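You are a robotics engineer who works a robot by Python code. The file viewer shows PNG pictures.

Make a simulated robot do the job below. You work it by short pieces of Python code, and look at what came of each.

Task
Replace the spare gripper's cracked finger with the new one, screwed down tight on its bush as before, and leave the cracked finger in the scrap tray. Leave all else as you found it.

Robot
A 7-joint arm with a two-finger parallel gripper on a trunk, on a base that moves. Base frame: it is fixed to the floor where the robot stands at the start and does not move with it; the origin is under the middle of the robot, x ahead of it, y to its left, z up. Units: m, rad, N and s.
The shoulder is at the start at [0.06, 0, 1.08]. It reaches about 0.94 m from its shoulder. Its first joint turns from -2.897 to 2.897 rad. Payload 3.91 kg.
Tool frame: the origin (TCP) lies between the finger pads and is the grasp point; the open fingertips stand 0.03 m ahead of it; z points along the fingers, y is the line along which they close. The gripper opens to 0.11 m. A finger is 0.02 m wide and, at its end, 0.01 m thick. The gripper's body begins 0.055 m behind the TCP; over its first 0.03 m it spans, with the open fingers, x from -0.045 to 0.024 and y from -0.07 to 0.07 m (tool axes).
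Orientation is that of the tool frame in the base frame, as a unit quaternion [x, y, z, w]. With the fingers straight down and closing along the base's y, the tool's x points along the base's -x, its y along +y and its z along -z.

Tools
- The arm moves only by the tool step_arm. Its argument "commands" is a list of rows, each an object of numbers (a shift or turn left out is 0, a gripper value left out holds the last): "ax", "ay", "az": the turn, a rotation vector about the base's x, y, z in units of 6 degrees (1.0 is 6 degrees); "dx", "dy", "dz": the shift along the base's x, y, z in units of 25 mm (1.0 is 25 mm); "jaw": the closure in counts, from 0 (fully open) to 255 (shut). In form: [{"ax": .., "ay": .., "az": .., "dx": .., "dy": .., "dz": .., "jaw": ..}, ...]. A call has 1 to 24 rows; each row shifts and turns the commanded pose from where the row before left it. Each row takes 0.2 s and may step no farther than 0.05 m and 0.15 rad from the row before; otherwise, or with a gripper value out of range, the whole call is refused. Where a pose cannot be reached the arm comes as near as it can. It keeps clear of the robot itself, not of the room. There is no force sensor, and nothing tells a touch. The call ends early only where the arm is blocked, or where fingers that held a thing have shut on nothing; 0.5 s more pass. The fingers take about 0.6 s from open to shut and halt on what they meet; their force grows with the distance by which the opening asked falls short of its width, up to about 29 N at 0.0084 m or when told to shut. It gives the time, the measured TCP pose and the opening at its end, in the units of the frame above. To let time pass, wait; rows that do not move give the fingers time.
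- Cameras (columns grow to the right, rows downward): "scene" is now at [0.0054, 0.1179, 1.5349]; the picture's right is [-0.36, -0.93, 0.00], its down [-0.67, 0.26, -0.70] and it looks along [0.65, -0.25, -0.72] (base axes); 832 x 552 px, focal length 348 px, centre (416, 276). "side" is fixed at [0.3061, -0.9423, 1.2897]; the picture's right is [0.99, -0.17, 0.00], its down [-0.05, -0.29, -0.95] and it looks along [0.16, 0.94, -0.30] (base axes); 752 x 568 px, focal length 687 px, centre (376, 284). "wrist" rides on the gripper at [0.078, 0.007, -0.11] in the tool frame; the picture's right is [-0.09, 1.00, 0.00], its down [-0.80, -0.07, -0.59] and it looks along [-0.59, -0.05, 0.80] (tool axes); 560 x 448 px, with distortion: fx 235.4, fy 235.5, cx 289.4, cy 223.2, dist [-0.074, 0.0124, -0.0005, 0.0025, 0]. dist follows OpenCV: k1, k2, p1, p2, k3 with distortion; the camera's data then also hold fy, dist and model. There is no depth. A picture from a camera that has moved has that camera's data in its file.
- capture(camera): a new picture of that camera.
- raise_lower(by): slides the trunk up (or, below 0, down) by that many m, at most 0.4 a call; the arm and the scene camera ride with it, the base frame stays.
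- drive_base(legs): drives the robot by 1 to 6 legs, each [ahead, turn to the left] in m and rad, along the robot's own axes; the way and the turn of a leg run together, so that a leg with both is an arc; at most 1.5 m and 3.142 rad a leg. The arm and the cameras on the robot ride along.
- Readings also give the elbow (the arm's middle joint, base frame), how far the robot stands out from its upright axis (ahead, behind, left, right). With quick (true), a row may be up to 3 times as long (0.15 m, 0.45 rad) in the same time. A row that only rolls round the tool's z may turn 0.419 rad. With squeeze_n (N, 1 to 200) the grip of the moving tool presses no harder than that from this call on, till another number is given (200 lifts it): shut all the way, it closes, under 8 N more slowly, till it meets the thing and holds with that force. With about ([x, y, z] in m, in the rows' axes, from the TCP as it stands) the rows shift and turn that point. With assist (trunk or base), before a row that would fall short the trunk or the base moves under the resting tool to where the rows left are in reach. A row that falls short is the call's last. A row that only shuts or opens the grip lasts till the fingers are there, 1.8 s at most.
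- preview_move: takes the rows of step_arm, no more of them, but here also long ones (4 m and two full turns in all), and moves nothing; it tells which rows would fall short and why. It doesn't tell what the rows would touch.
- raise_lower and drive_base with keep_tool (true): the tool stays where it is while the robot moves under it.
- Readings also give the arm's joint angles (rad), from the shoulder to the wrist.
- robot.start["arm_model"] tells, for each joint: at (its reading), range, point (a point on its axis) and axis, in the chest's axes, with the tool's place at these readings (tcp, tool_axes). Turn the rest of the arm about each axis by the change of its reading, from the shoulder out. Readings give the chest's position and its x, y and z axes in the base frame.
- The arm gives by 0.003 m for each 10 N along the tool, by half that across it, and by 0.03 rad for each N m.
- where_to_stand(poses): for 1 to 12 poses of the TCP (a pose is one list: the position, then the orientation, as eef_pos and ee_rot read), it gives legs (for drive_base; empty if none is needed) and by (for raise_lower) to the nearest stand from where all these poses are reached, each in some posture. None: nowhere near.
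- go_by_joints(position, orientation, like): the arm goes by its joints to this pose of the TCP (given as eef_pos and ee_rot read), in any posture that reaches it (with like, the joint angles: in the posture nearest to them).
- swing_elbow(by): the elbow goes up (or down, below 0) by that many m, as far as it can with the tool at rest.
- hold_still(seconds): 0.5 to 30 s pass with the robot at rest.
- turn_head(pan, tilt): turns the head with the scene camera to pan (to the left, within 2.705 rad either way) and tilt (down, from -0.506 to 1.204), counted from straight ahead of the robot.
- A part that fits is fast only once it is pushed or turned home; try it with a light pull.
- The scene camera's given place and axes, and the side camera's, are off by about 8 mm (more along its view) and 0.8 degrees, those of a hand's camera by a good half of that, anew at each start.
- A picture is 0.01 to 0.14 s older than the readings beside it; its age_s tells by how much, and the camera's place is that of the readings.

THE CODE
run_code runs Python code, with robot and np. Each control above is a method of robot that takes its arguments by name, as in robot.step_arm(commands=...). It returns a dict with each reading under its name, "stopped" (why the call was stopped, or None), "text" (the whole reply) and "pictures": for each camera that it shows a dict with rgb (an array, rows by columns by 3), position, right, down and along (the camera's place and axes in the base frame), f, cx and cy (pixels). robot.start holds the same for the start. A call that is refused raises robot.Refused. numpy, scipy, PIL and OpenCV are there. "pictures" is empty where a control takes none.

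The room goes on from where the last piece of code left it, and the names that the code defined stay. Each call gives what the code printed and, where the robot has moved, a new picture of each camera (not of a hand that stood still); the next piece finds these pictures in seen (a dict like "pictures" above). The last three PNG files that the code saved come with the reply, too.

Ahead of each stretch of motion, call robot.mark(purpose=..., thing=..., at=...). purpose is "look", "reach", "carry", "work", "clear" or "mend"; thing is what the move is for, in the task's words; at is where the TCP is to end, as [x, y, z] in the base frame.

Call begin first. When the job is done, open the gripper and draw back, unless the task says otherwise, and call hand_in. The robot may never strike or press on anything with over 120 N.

Request:
begin()

```text
The code runs in /workdir/runs/start0.
time: 0.0
eef_pos: [0.1664, -0.4078, 1.1851]
ee_rot: [0.0, 1.0, -0.001, -0.001]
width: 0.1097
joint angles: [0.578, 0.138, -0.817, 1.763, 0.105, 1.286, -1.421]
elbow: [0.1126, -0.0653, 1.4492]
trunk travel left (down, up): [-0.525, 0.085]
robot x, y, heading: [0.0019, -0.0023, -0.0]
stands out: [0.25, 0.25, 0.258, 0.478]
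chest position: [0.0005, -0.0002, 1.0791]
chest axes: [[1.0, 0.0, 0.0], [0.0, 1.0, 0.0], [0.0, 0.0, 1.0]]
head pan, tilt: [-0.374, 0.799]
at 0 s; pictures: scene, wrist, side
```

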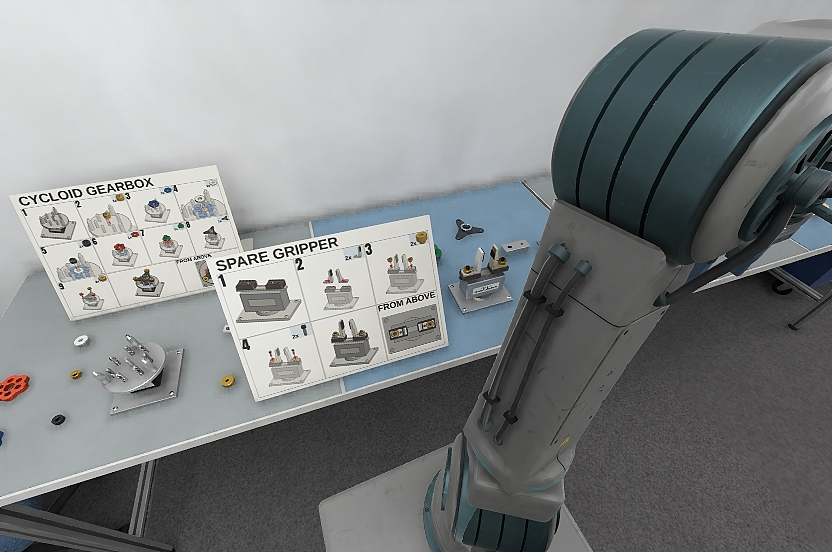

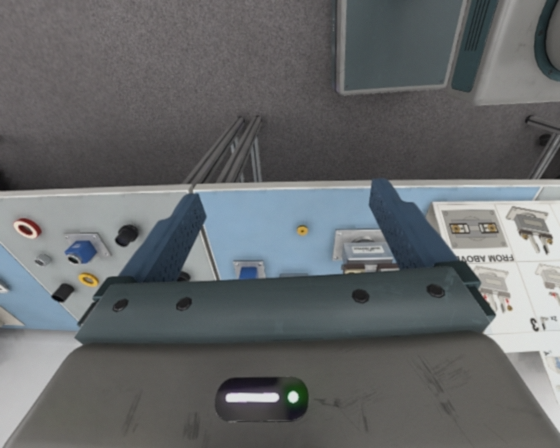

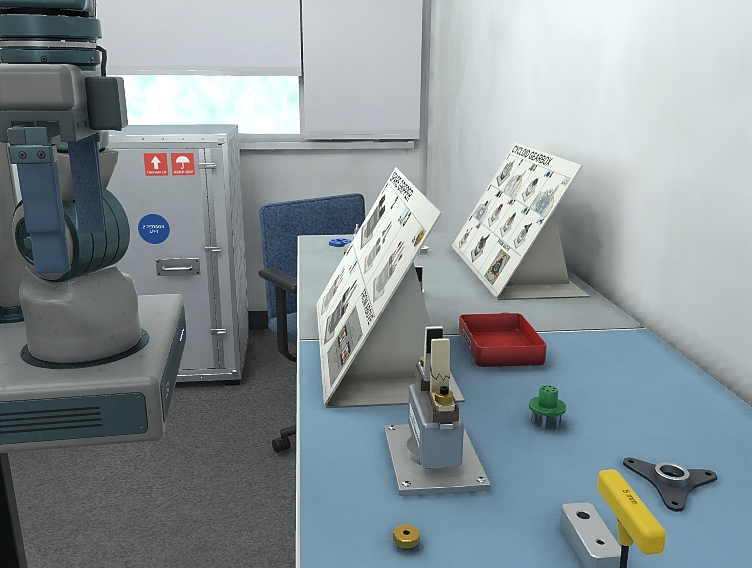

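```python
from PIL import Image
import cv2
st=robot.start
print({k:v for k,v in st.items() if k not in('pictures',)})
for n,p in st['pictures'].items():
    print(n,{k:v for k,v in p.items() if k!='rgb'})
def crop(p,box,s,name):
    im=Image.fromarray(p['rgb'] if isinstance(p,dict) else p).crop(box)
    im=im.resize((int(im.width*s),int(im.height*s)),Image.LANCZOS); im.save(name)
crop(st['pictures']['scene'],(200,200,460,410),5,'a.png')
crop(st['pictures']['scene'],(420,180,570,330),7,'b.png')
crop(st['pictures']['side'],(360,290,752,568),3.5,'c.png')
```

```text
{'stopped': None, 'text': 'time: 0.0\neef_pos: [0.1664, -0.4078, 1.1851]\nee_rot: [0.0, 1.0, -0.001, -0.001]\nwidth: 0.1097\njoint angles: [0.578, 0.138, -0.817, 1.763, 0.105, 1.286, -1.421]\nelbow: [0.1126, -0.0653, 1.4492]\ntrunk travel left (down, up): [-0.525, 0.085]\nrobot x, y, heading: [0.0019, -0.0023, -0.0]\nstands out: [0.25, 0.25, 0.258, 0.478]\nchest position: [0.0005, -0.0002, 1.0791]\nchest axes: [[1.0, 0.0, 0.0], [0.0, 1.0, 0.0], [0.0, 0.0, 1.0]]\nhead pan, tilt: [-0.374, 0.799]', 'time': 0.0, 'eef_pos': [0.1664, -0.4078, 1.1851], 'ee_rot': [0.0, 1.0, -0.001, -0.001], 'width': 0.1097, 'joint angles': [0.578, 0.138, -0.817, 1.763, 0.105, 1.286, -1.421], 'elbow': [0.1126, -0.0653, 1.4492], 'trunk travel left (down, up)': [-0.525, 0.085], 'robot x, y, heading': [0.0019, -0.0023, -0.0], 'stands out': [0.25, 0.25, 0.258, 0.478], 'chest position': [0.0005, -0.0002, 1.0791], 'chest axes': [[1.0, 0.0, 0.0], [0.0, 1.0, 0.0], [0.0, 0.0, 1.0]], 'head pan, tilt': [-0.374, 0.799], 'arm_model': {'at': [0.57805, 0.13753, -0.81716, 1.76208, 0.10437, 1.28648, -1.41983], 'range': [[-2.86234, 2.86234], [-1.46608, 2.05949], [-2.56563, 2.56563], [0.03491, 2.56563], [-2.86234, 2.86234], [-2.00713, 2.00713], [-3.00197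, 3.00197]], 'point': [[0.06, 0.0, -0.1599], [0.06, 0.0, 0.0001], [0.0731, -0.0085, 0.113], [0.11, -0.0655, 0.3729], [0.1317, -0.1816, 0.3776], [0.166, -0.4074, 0.3109], [0.166, -0.4075, 0.2409]], 'axis': [[0.0, 0.0, -1.0], [0.5464, 0.8375, 0.0], [0.1148, -0.0748, 0.9906], [0.9789, 0.1784, -0.0999], [0.1443, -0.949, -0.2804], [0.9886, 0.1504, 0.0], [0.0, -0.0001, -1.0]], 'slides': [False, False, False, False, False, False, False], 'tcp': [0.166, -0.4075, 0.1059], 'tool_axes': [[-1.0, 0.0, 0.0], [0.0, 1.0, -0.0001], [0.0, -0.0001, -1.0]]}}
scene {'position': array([0.0054, 0.1179, 1.5349]), 'right': array([-0.3642, -0.9313,  0.    ]), 'down': array([-0.6681,  0.2613, -0.6967]), 'along': array([ 0.6488, -0.2537, -0.7174]), 'f': 348.3, 'cx': 416.0, 'cy': 276.0, 'age_s': 0.02}
wrist {'position': array([ 0.0868, -0.3998,  1.295 ]), 'right': array([ 8.790e-02,  9.961e-01, -3.000e-04]), 'down': array([ 0.8014, -0.0705,  0.594 ]), 'along': array([ 0.5917, -0.0524, -0.8044]), 'f': 235.4, 'cx': 289.4, 'cy': 223.2, 'fy': 235.5, 'dist': array([-0.074 ,  0.0124, -0.0005,  0.0025,  0.    ]), 'model': 'radial', 'age_s': 0.019}
side {'position': array([ 0.3061, -0.9423,  1.2897]), 'right': array([ 0.9857, -0.1687,  0.    ]), 'down': array([-0.0504, -0.2946, -0.9543]), 'along': array([ 0.161 ,  0.9406, -0.2989]), 'f': 686.7, 'cx': 376.0, 'cy': 284.0, 'age_s': 0.07}
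at 0 s; pictures: a.png, b.png, c.png
```

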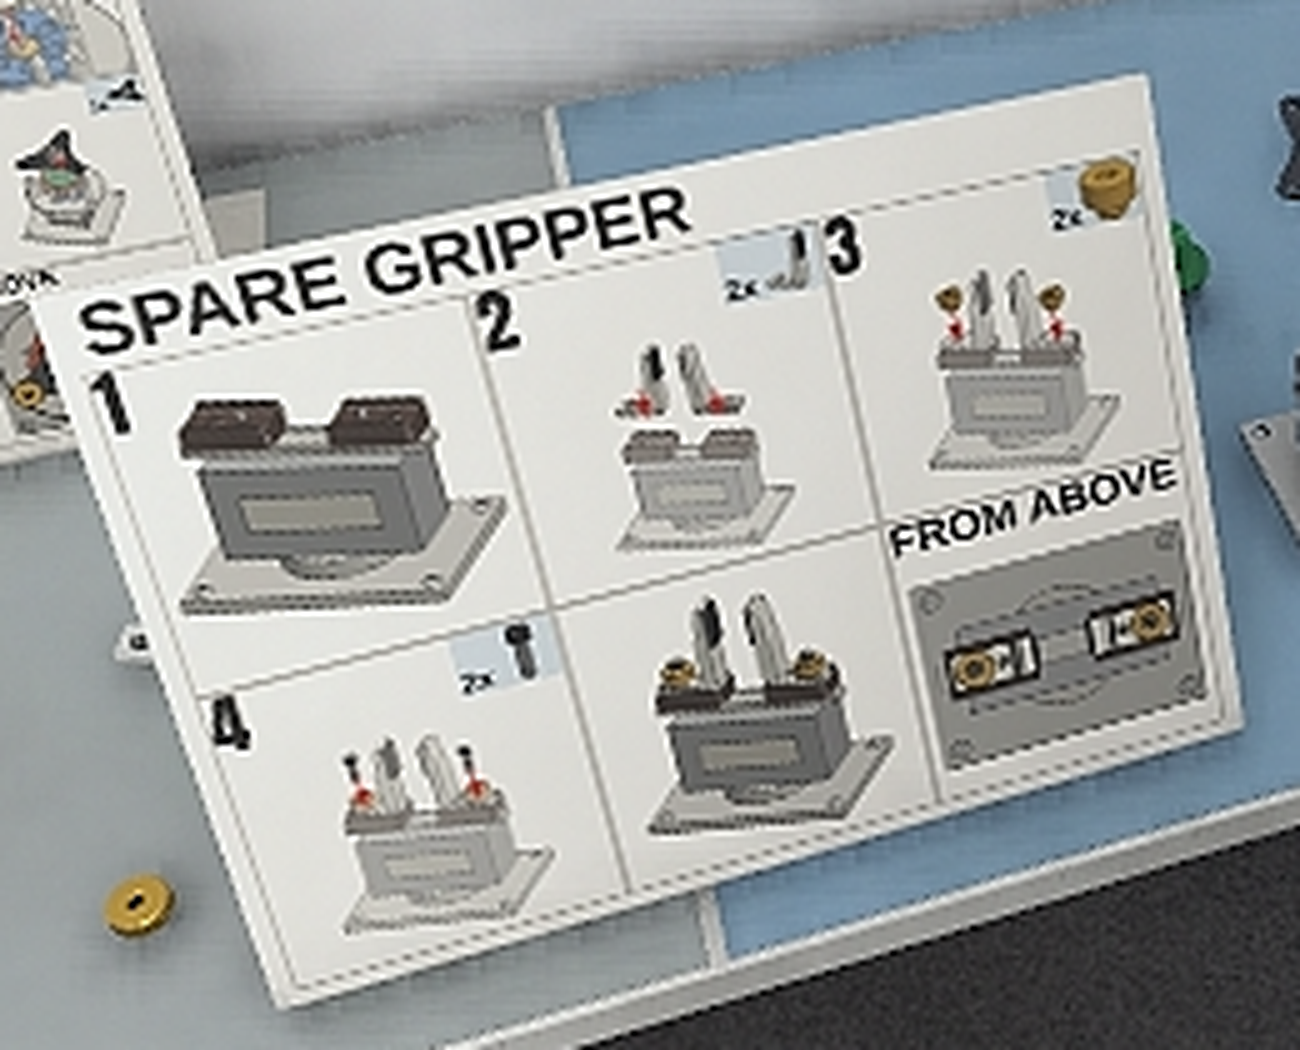

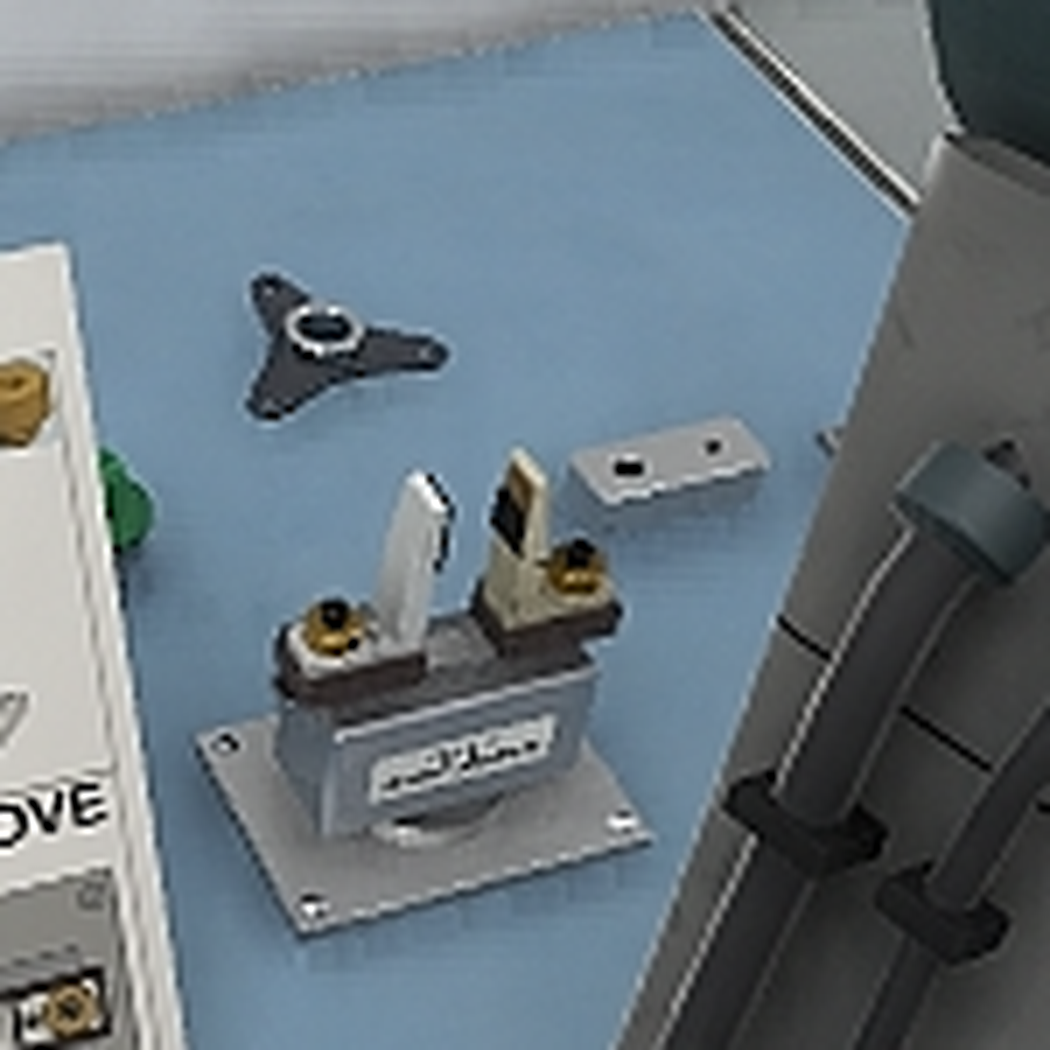

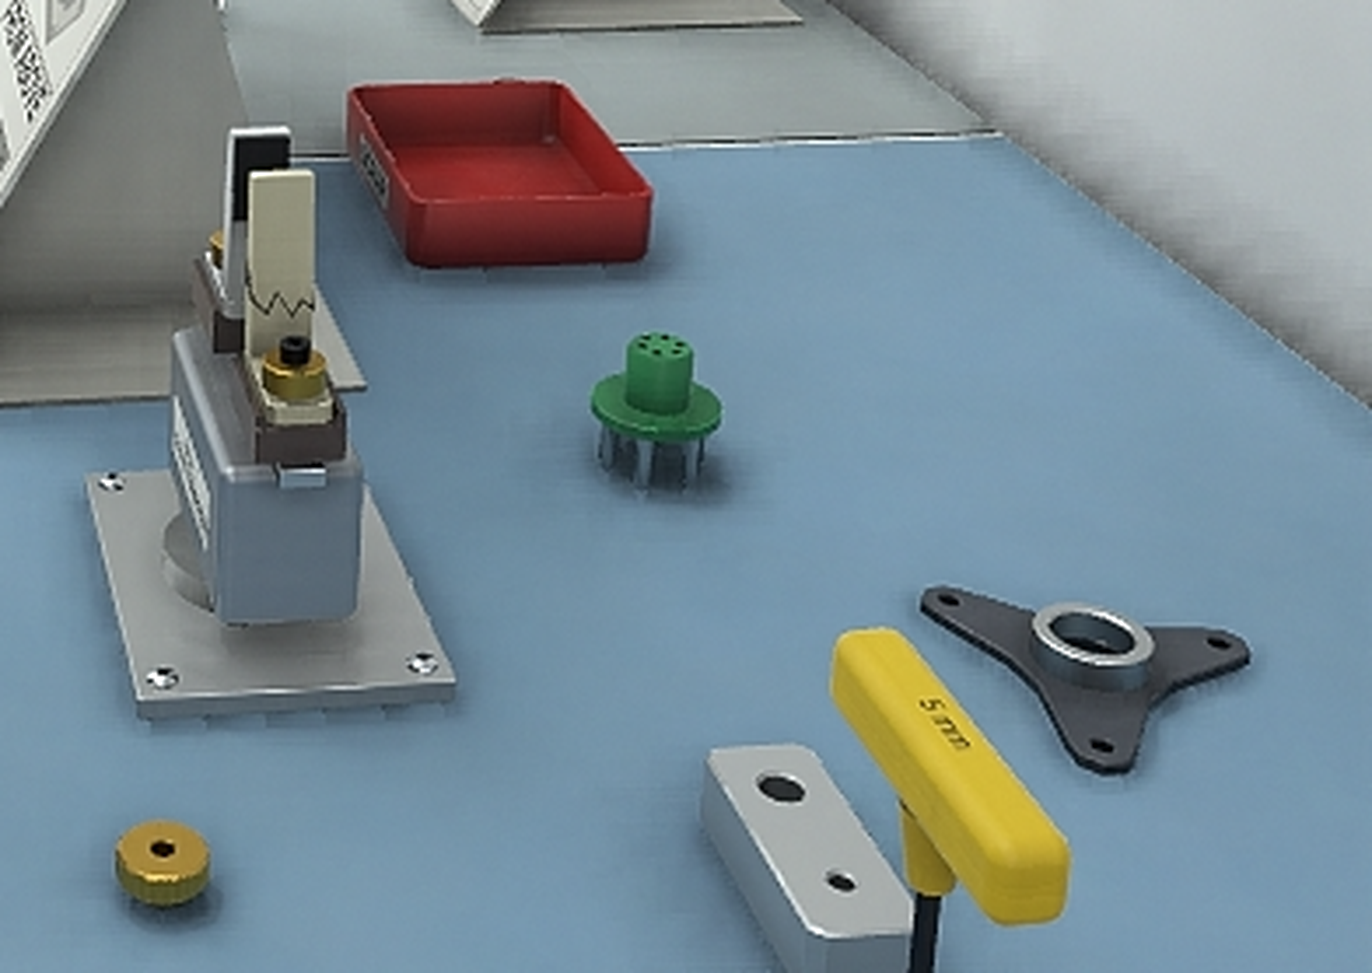

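```python
from scipy.spatial.transform import Rotation as R
def ray(p,u,v):
    if 'dist' in p and p['dist'] is not None:
        K=np.array([[p['f'],0,p['cx']],[0,p.get('fy',p['f']),p['cy']],[0,0,1]])
        x,y=cv2.undistortPointsIter(np.array([[[u,v]]],float),K,np.array(p['dist'],float),None,None,(3,100,1e-10))[0,0]
    else:
        x=(u-p['cx'])/p['f'];y=(v-p['cy'])/p['f']
    d=x*np.array(p['right'])+y*np.array(p['down'])+np.array(p['along'])
    return np.array(p['position']),d/np.linalg.norm(d)
def proj(p,X):
    X=np.atleast_2d(np.array(X,float))-np.array(p['position'])
    c=np.stack([X@np.array(p['right']),X@np.array(p['down']),X@np.array(p['along'])],1)
    x=c[:,0]/c[:,2];y=c[:,1]/c[:,2]
    if 'dist' in p and p['dist'] is not None:
        k1,k2,p1,p2,k3=p['dist'];r2=x*x+y*y;g=1+k1*r2+k2*r2**2+k3*r2**3
        x,y=x*g+2*p1*x*y+p2*(r2+2*x*x),y*g+p1*(r2+2*y*y)+2*p2*x*y
    return np.stack([p['f']*x+p['cx'],p.get('fy',p['f'])*y+p['cy']],1)
def tri(*obs):
    A=np.zeros((3,3));b=np.zeros(3);rs=[ray(*o) for o in obs]
    for o,d in rs:
        M=np.eye(3)-np.outer(d,d);A+=M;b+=M@o
    X=np.linalg.solve(A,b)
    return X,[round(float(np.linalg.norm(np.cross(X-o,d))),4) for o,d in rs]
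def onz(p,u,v,z):
    o,d=ray(p,u,v);return o+d*(z-o[2])/d[2]
np.set_printoptions(precision=4,suppress=True)
S0,D0,W0=st['pictures']['scene'],st['pictures']['side'],st['pictures']['wrist']
b=lambda x,y:(S0,420+x/7,180+y/7)
c=lambda x,y:(D0,360+x/3.5,290+y/3.5)
for n,o in dict(screw=(b(580,548),c(294,343)),ftop=(b(528,466),c(281,174)),f2top=(b(428,490),c(260,130)),bigh=(b(628,467),c(781,788)),smallh=(b(714,447),c(840,881)),star=(b(324,327),c(1092,631)),pl_nr=(b(622,822),c(162,677)),pl_nl=(b(312,907),c(110,483)),).items():
    print(n,*tri(*o))
crop(W0,(180,170,460,300),5,'a.png')
```

```text
screw [ 0.4934 -0.2966  0.9667] [0.004, 0.004]
ftop [ 0.4952 -0.2689  1.011 ] [0.0038, 0.0038]
f2top [ 0.4971 -0.2329  1.0114] [0.0032, 0.0032]
bigh [ 0.6079 -0.408   0.8739] [0.0048, 0.0048]
smallh [ 0.6055 -0.4478  0.8739] [0.005, 0.005]
star [ 0.7462 -0.3397  0.8661] [0.0039, 0.0039]
pl_nr [ 0.4513 -0.3107  0.8631] [0.0045, 0.0045]
pl_nl [ 0.458  -0.1889  0.8624] [0.004, 0.004]
at 0 s; pictures: a.png
```

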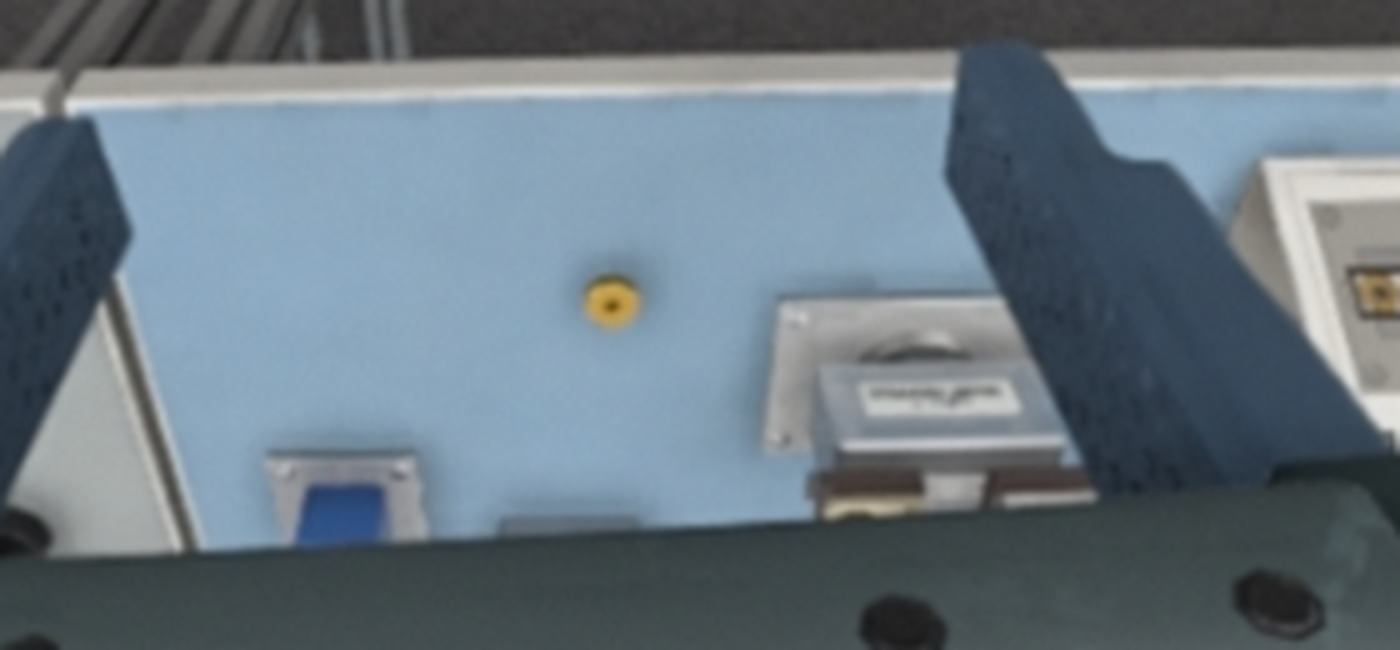

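```python
crop(D0,(380,230,480,420),7,'a.png')
crop(W0,(0,170,280,340),5,'b.png')
crop(S0,(0,200,260,460),5,'c.png')
for n,uv in dict(card_bl=(325,406),card_base_back=(464,400),tray_near_l=(477,366),tray_near_r=(544,364),nut=(406,545),green=(547,425)).items(): print(n,onz(D0,*uv,0.855))
print('holder',onz(W0,180+270/5,170+455/5,0.86),onz(W0,180+415/5,170+455/5,0.86))
print('plate',onz(W0,180+795/5,170+317/5,0.862))
```

```text
card_bl [ 0.3793 -0.1064  0.855 ]
card_base_back [ 0.5695 -0.1211  0.855 ]
tray_near_l [ 0.6219 -0.0151  0.855 ]
tray_near_r [ 0.7262 -0.0253  0.855 ]
nut [ 0.4276 -0.4027  0.855 ]
green [ 0.6541 -0.2061  0.855 ]
holder [ 0.517  -0.5842  0.86  ] [ 0.5232 -0.5078  0.86  ]
plate [ 0.4455 -0.3137  0.862 ]
at 0 s; pictures: a.png, b.png, c.png
```

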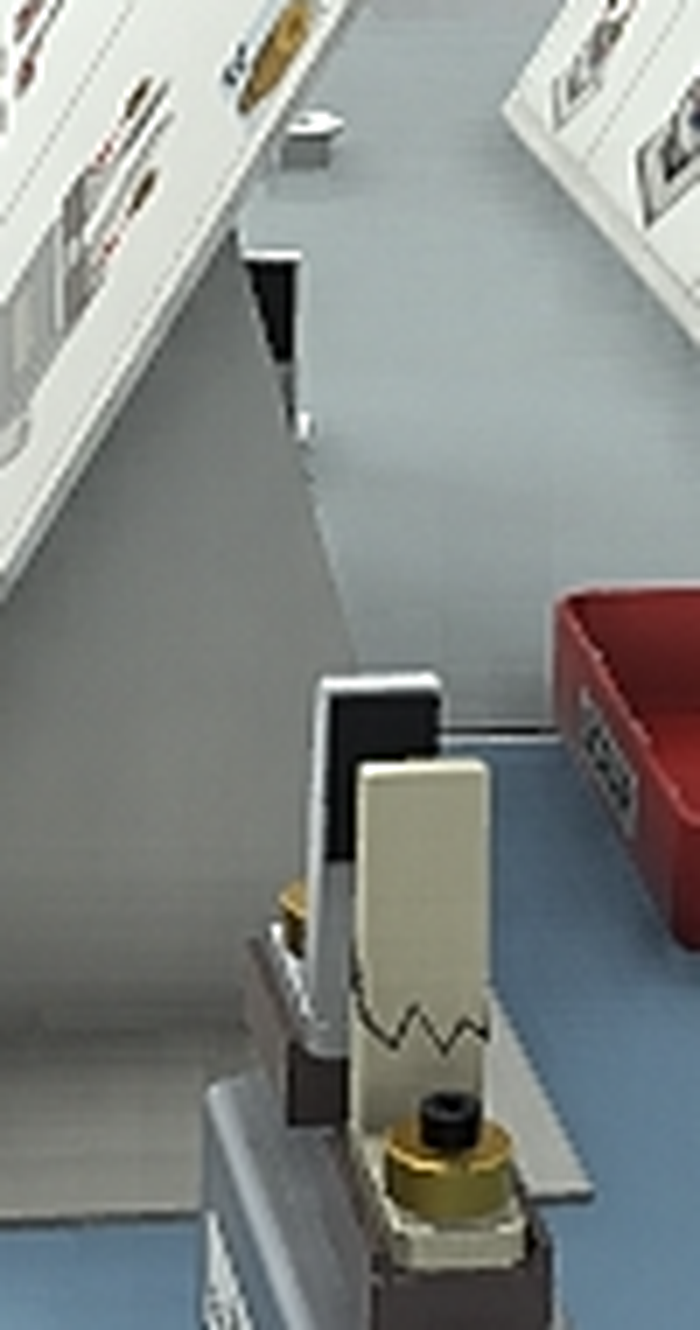

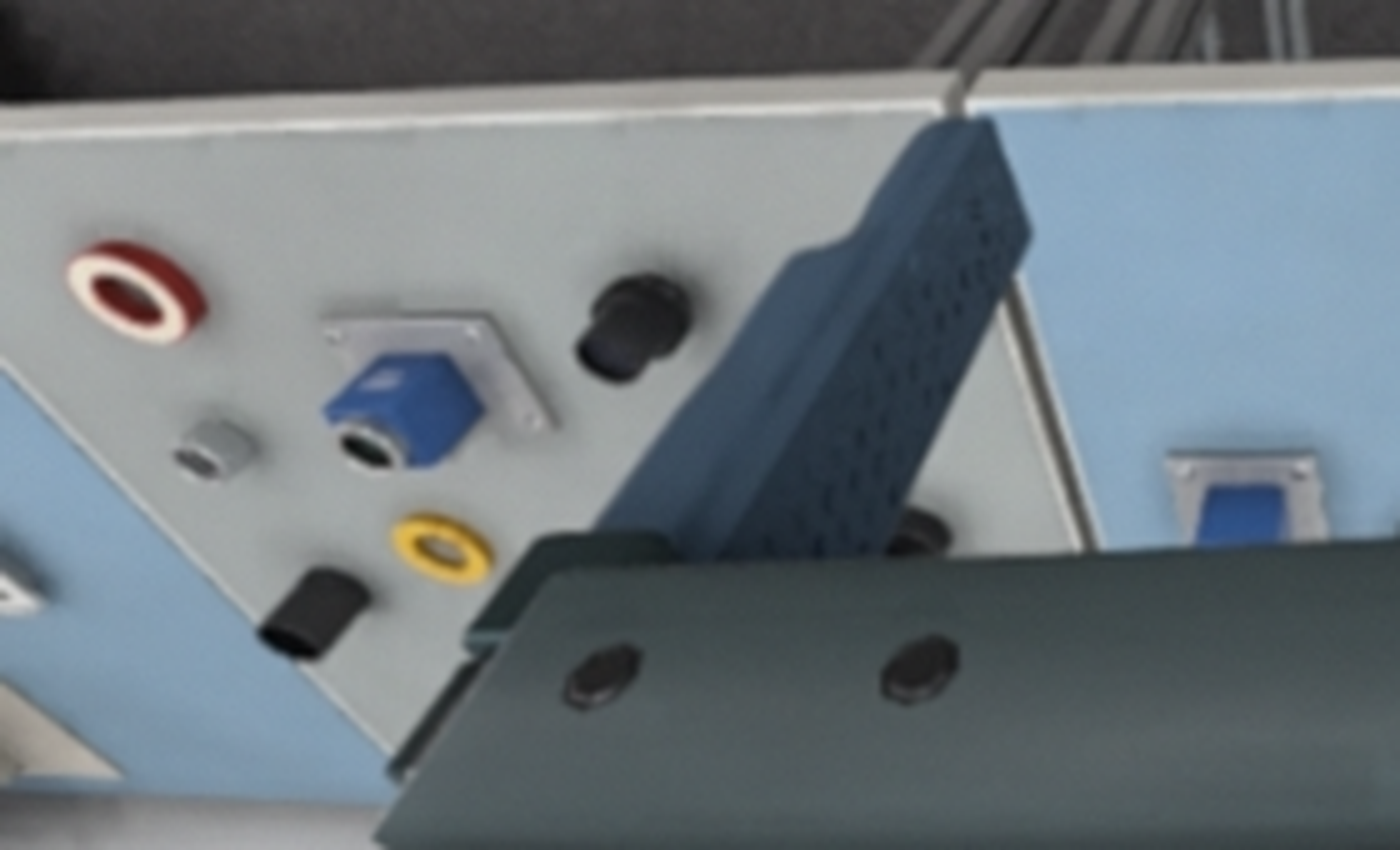

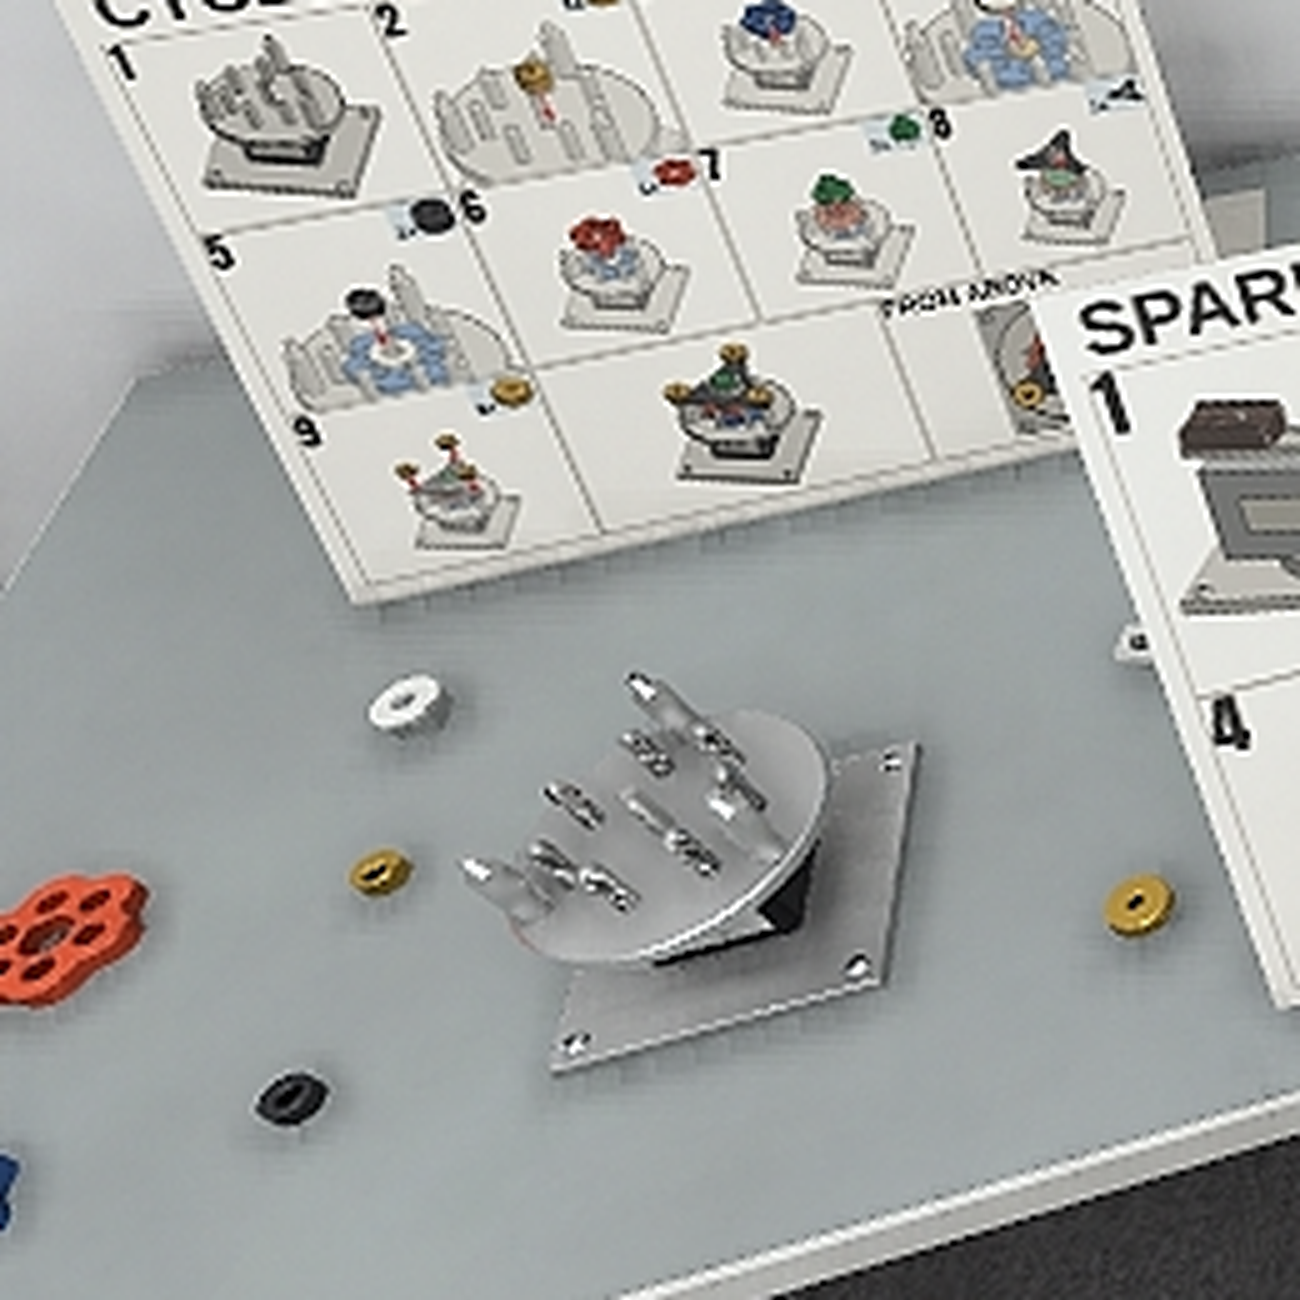

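```python
def ony(p,u,v,y):
    o,d=ray(p,u,v);return o+d*(y-o[1])/d[1]
for y in(-0.54,-0.55,-0.56):
    print(y,'shaft',ony(*c(925,930),y),'top',ony(*c(948,728),y),'collar',ony(*c(928,885),y))
z=ony(*c(948,728),-0.55)[2]
print(onz(*c(866,632),z),onz(*c(1036,848),z))
print('card TR',tri((S0,429,215),(D0,441,211)),'card TL',tri((S0,207,259),(D0,395,167)),'BL',tri((S0,256,401),(D0,317,304)))
print('new foot',onz(S0,227.5,328.5,0.865))
print('new top',ony(D0,422.5,266.5,0.22))
am=st['arm_model']
def fk(q,chest=np.array([0,0,1.0791])):
    Rr=np.eye(3);t=np.zeros(3);pts=[]
    for i in range(7):
        a=np.array(am['axis'][i]);a=a/np.linalg.norm(a);p=np.array(am['point'][i])
        pts.append(Rr@p+t+chest)
        Ri=R.from_rotvec(a*(q[i]-am['at'][i])).as_matrix()
        t=t+Rr@(p-Ri@p);Rr=Rr@Ri
    return Rr@np.array(am['tcp'])+t+chest,Rr@np.array(am['tool_axes']).T,pts
print(fk(st['joint angles'])[:2])
for az in (0,15,-15):
    r=robot.preview_move(commands=[dict(dx=(0.55-0.1664)/.025,dy=(-0.55+0.4078)/.025,dz=(1.08-1.185)/.025,az=az)])
    print(r)
```

```text
-0.54 shaft [ 0.5684 -0.54    0.933 ] top [ 0.5676 -0.54    0.9846] collar [ 0.5677 -0.54    0.9448]
-0.55 shaft [ 0.5619 -0.55    0.9419] top [ 0.5611 -0.55    0.9922] collar [ 0.5612 -0.55    0.9534]
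-0.56 shaft [ 0.5553 -0.56    0.9508] top [ 0.5546 -0.56    0.9997] collar [ 0.5547 -0.56    0.962 ]
[ 0.5617 -0.5139  0.9922] [ 0.5578 -0.5887  0.9922]
card TR (array([ 0.5307, -0.1155,  1.119 ]), [0.0001, 0.0001]) card TL (array([0.5534, 0.296 , 1.1186]), [0.0001, 0.0001]) BL (array([0.4058, 0.3044, 0.8602]), [0.0013, 0.0013])
new foot [0.6124 0.3539 0.865 ]
new top [0.5903 0.22   0.949 ]
(array([ 0.1662, -0.4074,  1.1845]), array([[-1.    , -0.0011,  0.0001],
       [-0.0011,  1.    ,  0.0007],
       [-0.0001,  0.0007, -1.    ]]))
{'stopped': None, 'text': 'would fall short: row 1 (row 1: the arm is stretched; short by 0.042 m and 0.0 rad; no clear posture reaches the last pose from here; it does with the base 0.2 m ahead and 0.0 to the left; it does with the tool turned by [-0.367, -0.367, 0.0] rad about the base axes; with assist the robot looks for a place from which the rows are in reach)', 'would fall short': 'row 1 (row 1: the arm is stretched; short by 0.042 m and 0.0 rad; no clear posture reaches the last pose from here; it does with the base 0.2 m ahead and 0.0 to the left; it does with the tool turned by [-0.367, -0.367, 0.0] rad about the base axes; with assist the robot looks for a place from which the rows are in reach)', 'pictures': {}}
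{'stopped': None, 'text': 'would fall short: row 1 (row 1: the arm is stretched; short by 0.039 m and 0.14 rad; no clear posture reaches the last pose from here; it does with the base 0.2 m ahead and 0.0 to the left; it does with the tool turned by [-0.367, -0.367, 0.0] rad about the base axes; with assist the robot looks for a place from which the rows are in reach)', 'would fall short': 'row 1 (row 1: the arm is stretched; short by 0.039 m and 0.14 rad; no clear posture reaches the last pose from here; it does with the base 0.2 m ahead and 0.0 to the left; it does with the tool turned by [-0.367, -0.367, 0.0] rad about the base axes; with assist the robot looks for a place from which the rows are in reach)', 'pictures': {}}
{'stopped': None, 'text': 'would fall short: row 1 (row 1: the arm is stretched; short by 0.039 m and 0.14 rad; no clear posture reaches the last pose from here; it does with the base 0.2 m ahead and 0.0 to the left; it does with the tool turned by [-0.367, -0.367, 0.0] rad about the base axes; with assist the robot looks for a place from which the rows are in reach)', 'would fall short': 'row 1 (row 1: the arm is stretched; short by 0.039 m and 0.14 rad; no clear posture reaches the last pose from here; it does with the base 0.2 m ahead and 0.0 to the left; it does with the tool turned by [-0.367, -0.367, 0.0] rad about the base axes; with assist the robot looks for a place from which the rows are in reach)', 'pictures': {}}
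at 0 s; pictures: scene, wrist, side
```

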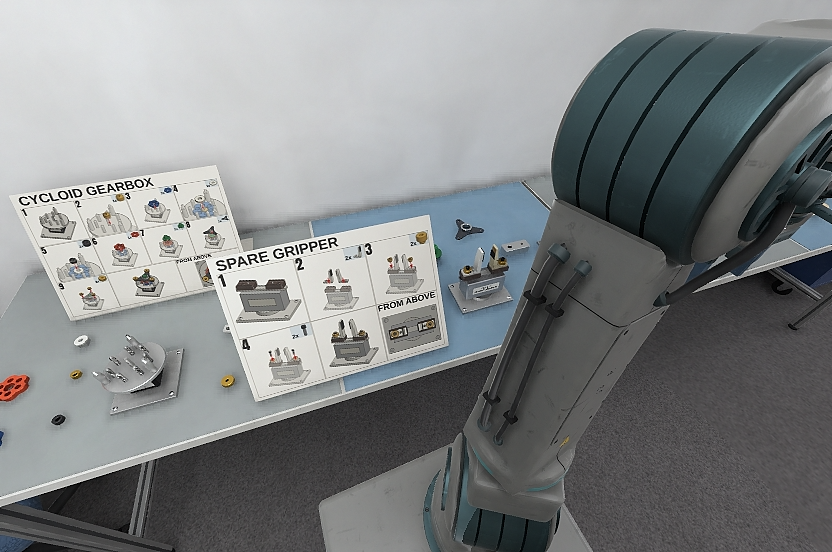

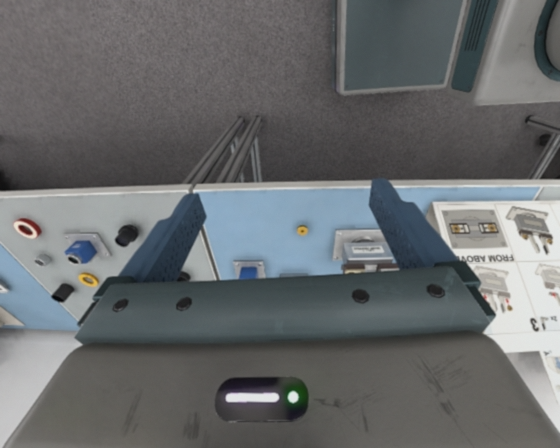

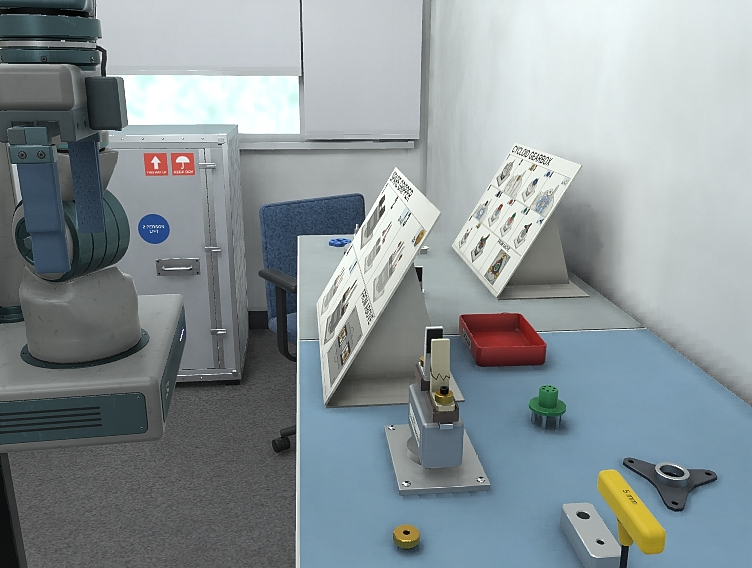

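```python
print('edge',onz(D0,296,560,0.855),onz(D0,297,340,0.855),onz(D0,298,237,0.855))
print('edge S',onz(S0,0,499,0.855),onz(S0,346,394,0.855),onz(S0,495,349,0.855))
print('edge W',onz(W0,10,195,0.855),onz(W0,300,188,0.855),onz(W0,540,186,0.855))
for z in(0.88,0.9,0.92):
  print(z,'chest',onz(S0,319,503,z),onz(S0,565,505,z),onz(W0,476,104,z),onz(D0,183,296,z),onz(D0,160,375,z))
for z in(0.2,0.3,0.4):
  print(z,'base',onz(W0,338,94,z),onz(W0,338,5,z),onz(W0,450,88,z))
print('legs',onz(W0,241,119,0),onz(W0,258,117,0),onz(W0,528,120,0),onz(S0,135,540,0))
def Q(psi): return (R.from_euler('z',psi,degrees=True)*R.from_quat([0,1,0,0]))
P=lambda p,psi:list(p)+list(Q(psi).as_quat())
print(robot.where_to_stand(poses=[P((.56,-.55,.98),90),P((.56,-.55,1.12),90),P((.49,-.3,1.1),90),P((.61,-.44,.9),0)])['text'])
print(robot.where_to_stand(poses=[P((.56,-.55,.98),90),P((.56,-.55,1.08),90),P((.49,-.3,1.1),90),P((.61,-.44,.9),0),P((.66,.03,.93),0),P((.61,.33,.92),0)])['text'])
crop(D0,(0,0,300,568),2,'a.png');crop(W0,(300,0,560,200),4,'b.png')
```

```text
edge [ 0.3226 -0.4061  0.855 ] [0.3563 0.1377 0.855 ] [0.4038 0.8813 0.855 ]
edge S [0.3888 0.7174 0.855 ] [0.3589 0.1336 0.855 ] [ 0.341  -0.2051  0.855 ]
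edge W [ 0.2713 -1.0777  0.855 ] [ 0.3211 -0.3983  0.855 ] [0.3572 0.1334 0.855 ]
0.88 chest [0.1814 0.2163 0.88  ] [ 0.0353 -0.1497  0.88  ] [ 0.174  -0.0969  0.88  ] [0.1543 0.3337 0.88  ] [ 0.1561 -0.0228  0.88  ]
0.9 chest [0.176  0.2133 0.9   ] [ 0.0344 -0.1415  0.9   ] [ 0.1698 -0.1115  0.9   ] [0.1617 0.2714 0.9   ] [ 0.1634 -0.0677  0.9   ]
0.92 chest [0.1706 0.2103 0.92  ] [ 0.0335 -0.1334  0.92  ] [ 0.1656 -0.1261  0.92  ] [0.1691 0.2091 0.92  ] [ 0.1707 -0.1126  0.92  ]
0.2 base [ 0.2409 -0.2104  0.2   ] [-0.0543 -0.216   0.2   ] [0.2469 0.2628 0.2   ]
0.3 base [ 0.2268 -0.2277  0.3   ] [-0.0414 -0.2328  0.3   ] [0.2322 0.2023 0.3   ]
0.4 base [ 0.2127 -0.245   0.4   ] [-0.0285 -0.2496  0.4   ] [0.2176 0.1418 0.4   ]
legs [ 0.3432 -0.6775  0.    ] [ 0.3422 -0.5871  0.    ] [0.4555 0.8736 0.    ] [0.543  0.9753 0.    ]
legs: [[0.0, -1.25], [0.2372, 0.0], [0.0, 1.25]]
by: 0.0
legs: [[0.0, -0.38], [0.4039, 0.0], [0.0, 0.38]]
by: -0.2
at 0 s; pictures: scene, wrist, side, a.png, b.png
```

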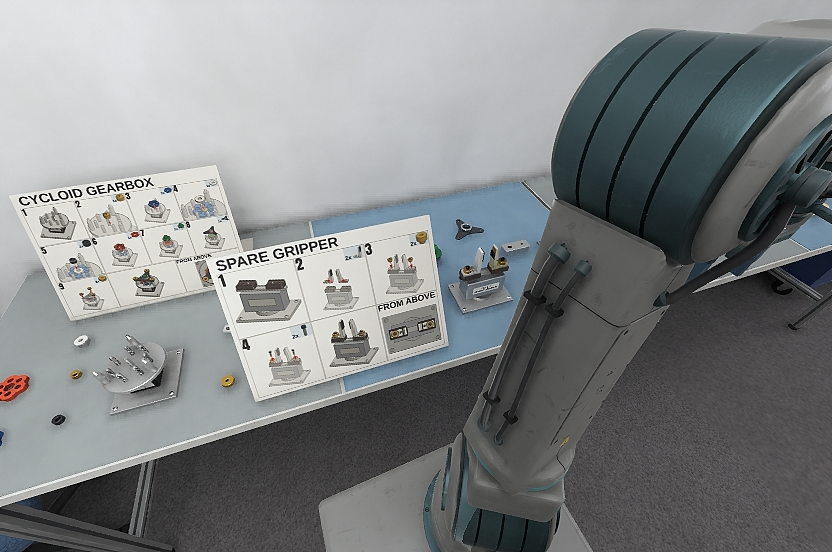

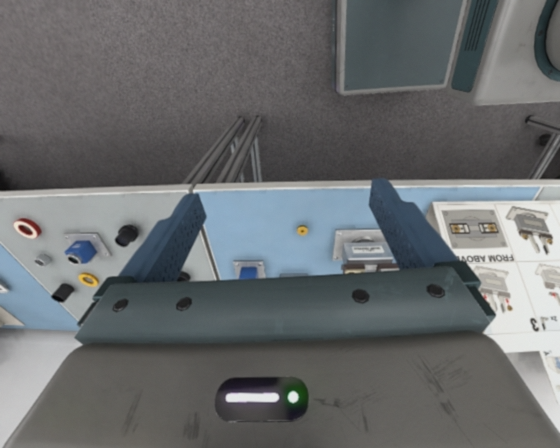

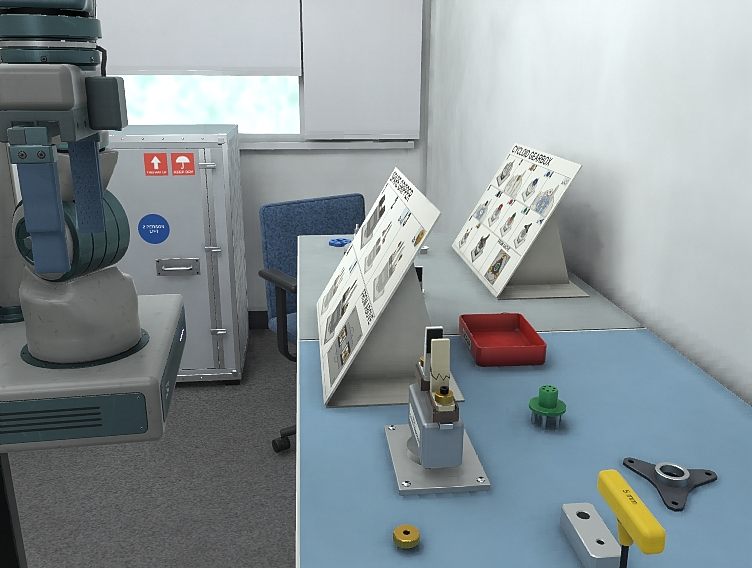

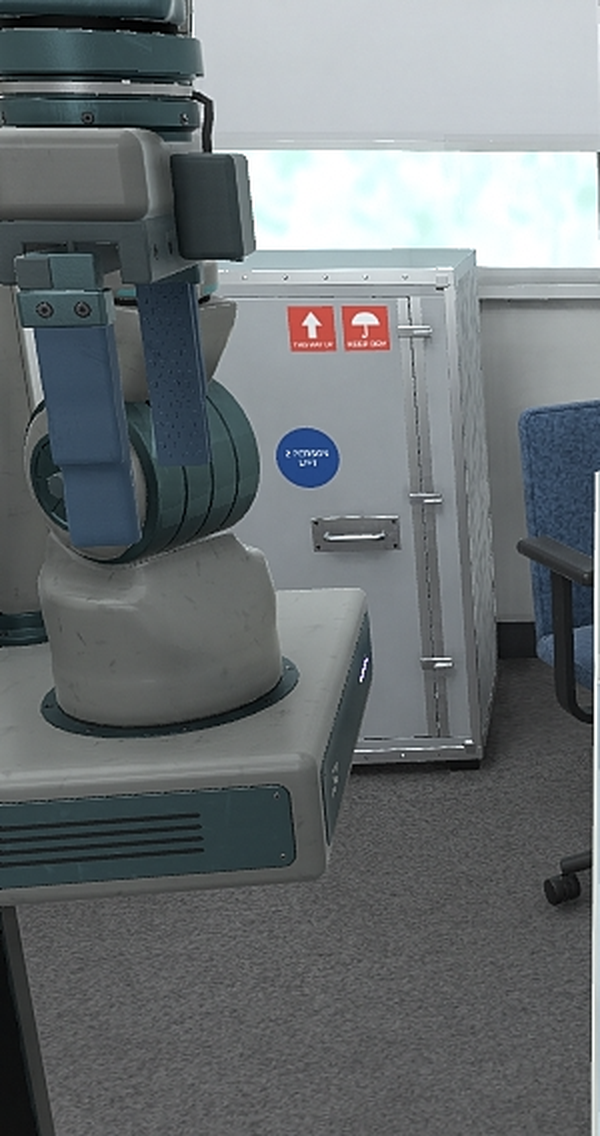

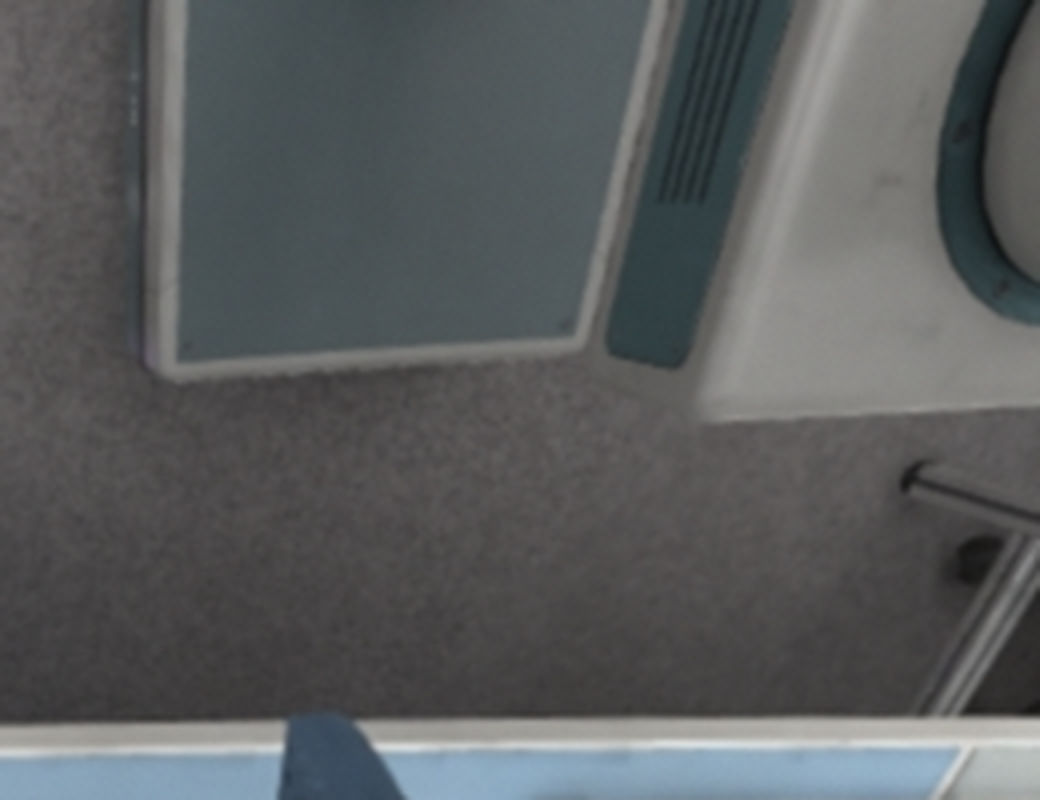

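```python
robot.mark(purpose="reach",thing="hex key",at=[0.30,-0.408,1.185])
r=robot.drive_base(legs=[[0.135,0.0]])
print(r['text']); print(r['pictures'].keys())
LOG=[dict(tag='start',r=st),dict(tag='drive',r=r)]
```

```text
time: 1.6
eef_pos: [0.3001, -0.4083, 1.1848]
ee_rot: [0.001, 1.0, -0.001, -0.001]
width: 0.1097
joint angles: [0.578, 0.138, -0.817, 1.763, 0.105, 1.286, -1.421]
elbow: [0.2438, -0.0634, 1.4526]
trunk travel left (down, up): [-0.525, 0.085]
robot x, y, heading: [0.1341, 0.0019, 0.001]
stands out: [0.25, 0.25, 0.258, 0.478]
chest position: [0.1349, -0.0003, 1.0789]
chest axes: [[1.0, -0.0025, -0.0003], [0.0025, 1.0, 0.0001], [0.0003, -0.0001, 1.0]]
head pan, tilt: [-0.374, 0.799]
dict_keys([])
at 2 s; pictures: scene, wrist, side
```

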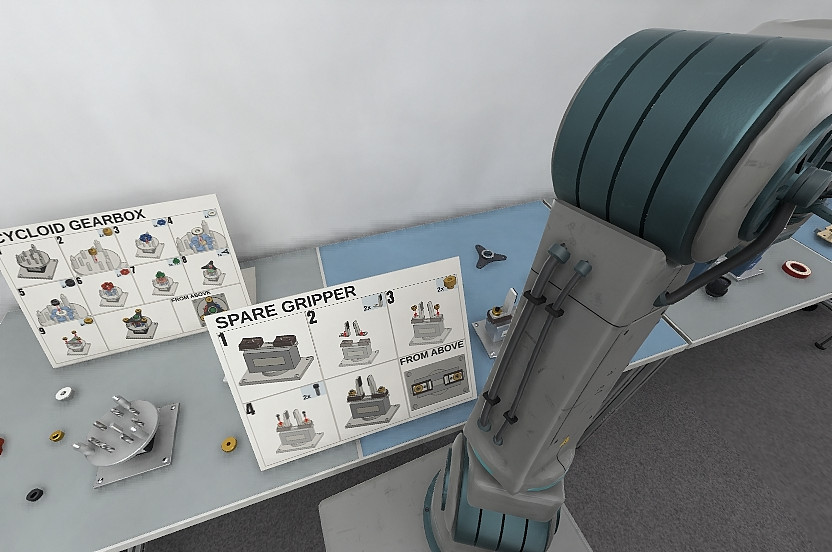

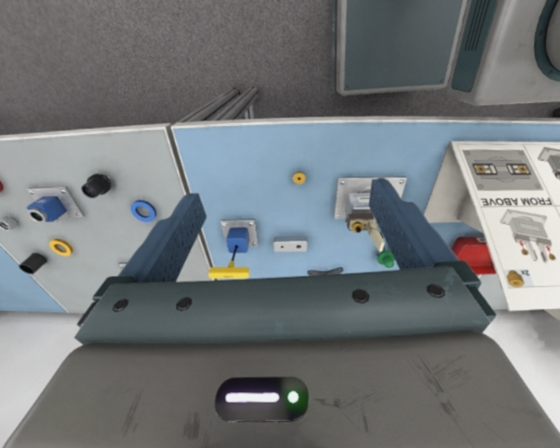

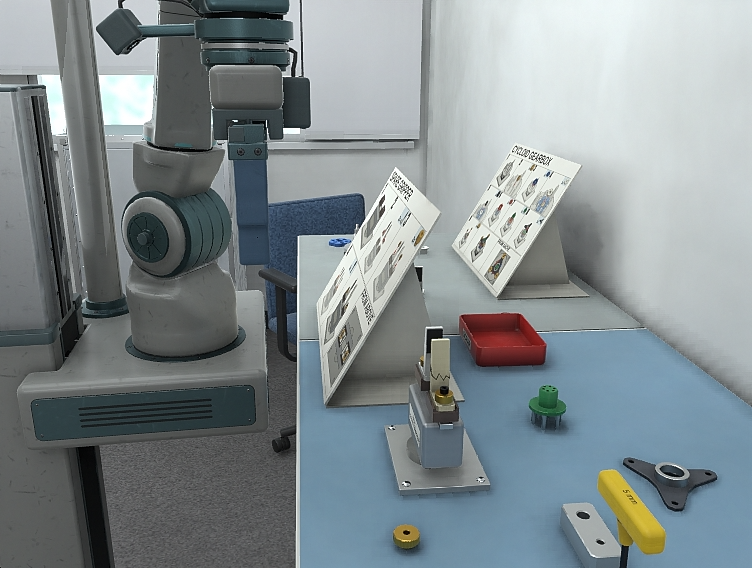

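```python
S1,D1,W1=seen['scene'],seen['side'],seen['wrist']
print({k:v for k,v in W1.items() if k!='rgb'})
from PIL import ImageDraw
def zoom(p,box,s,name,pts=None,grid=10,gain=None,lines=None):
    a=p['rgb'] if isinstance(p,dict) else p
    if gain: a=(255*(a/255.)**gain).astype(np.uint8)
    im=Image.fromarray(a).crop(box);im=im.resize((int(im.width*s),int(im.height*s)),Image.BICUBIC)
    d=ImageDraw.Draw(im)
    if grid:
        for x in range(-(-box[0]//grid)*grid,box[2],grid):
            X=(x-box[0])*s;d.line([X,0,X,8],fill=(255,0,0));d.text((X+2,8),str(x),fill=(255,0,0))
        for y in range(-(-box[1]//grid)*grid,box[3],grid):
            Y=(y-box[1])*s;d.line([0,Y,8,Y],fill=(255,0,0));d.text((10,Y-4),str(y),fill=(255,0,0))
    if pts is not None:
        for u,v in pts:
            X=(u-box[0])*s;Y=(v-box[1])*s;d.ellipse([X-1.5,Y-1.5,X+1.5,Y+1.5],fill=(255,0,255))
    if lines is not None:
        for L in lines: d.line([((u-box[0])*s,(v-box[1])*s) for u,v in L],fill=(0,255,0))
    if name: im.save(name)
    return im
zoom(W1,(195,205,315,290),10,'a.png');zoom(W1,(325,170,405,270),10,'b.png');zoom(D1,(410,320,480,430),10,'c.png')
```

```text
{'position': array([ 0.2203, -0.4001,  1.2946]), 'right': array([ 0.0901,  0.9959, -0.0001]), 'down': array([ 0.8001, -0.0724,  0.5955]), 'along': array([ 0.5931, -0.0537, -0.8033]), 'f': 235.4, 'cx': 289.4, 'cy': 223.2, 'fy': 235.5, 'dist': array([-0.074 ,  0.0124, -0.0005,  0.0025,  0.    ]), 'model': 'radial', 'age_s': 0.031}
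at 2 s; pictures: a.png, b.png, c.png
```

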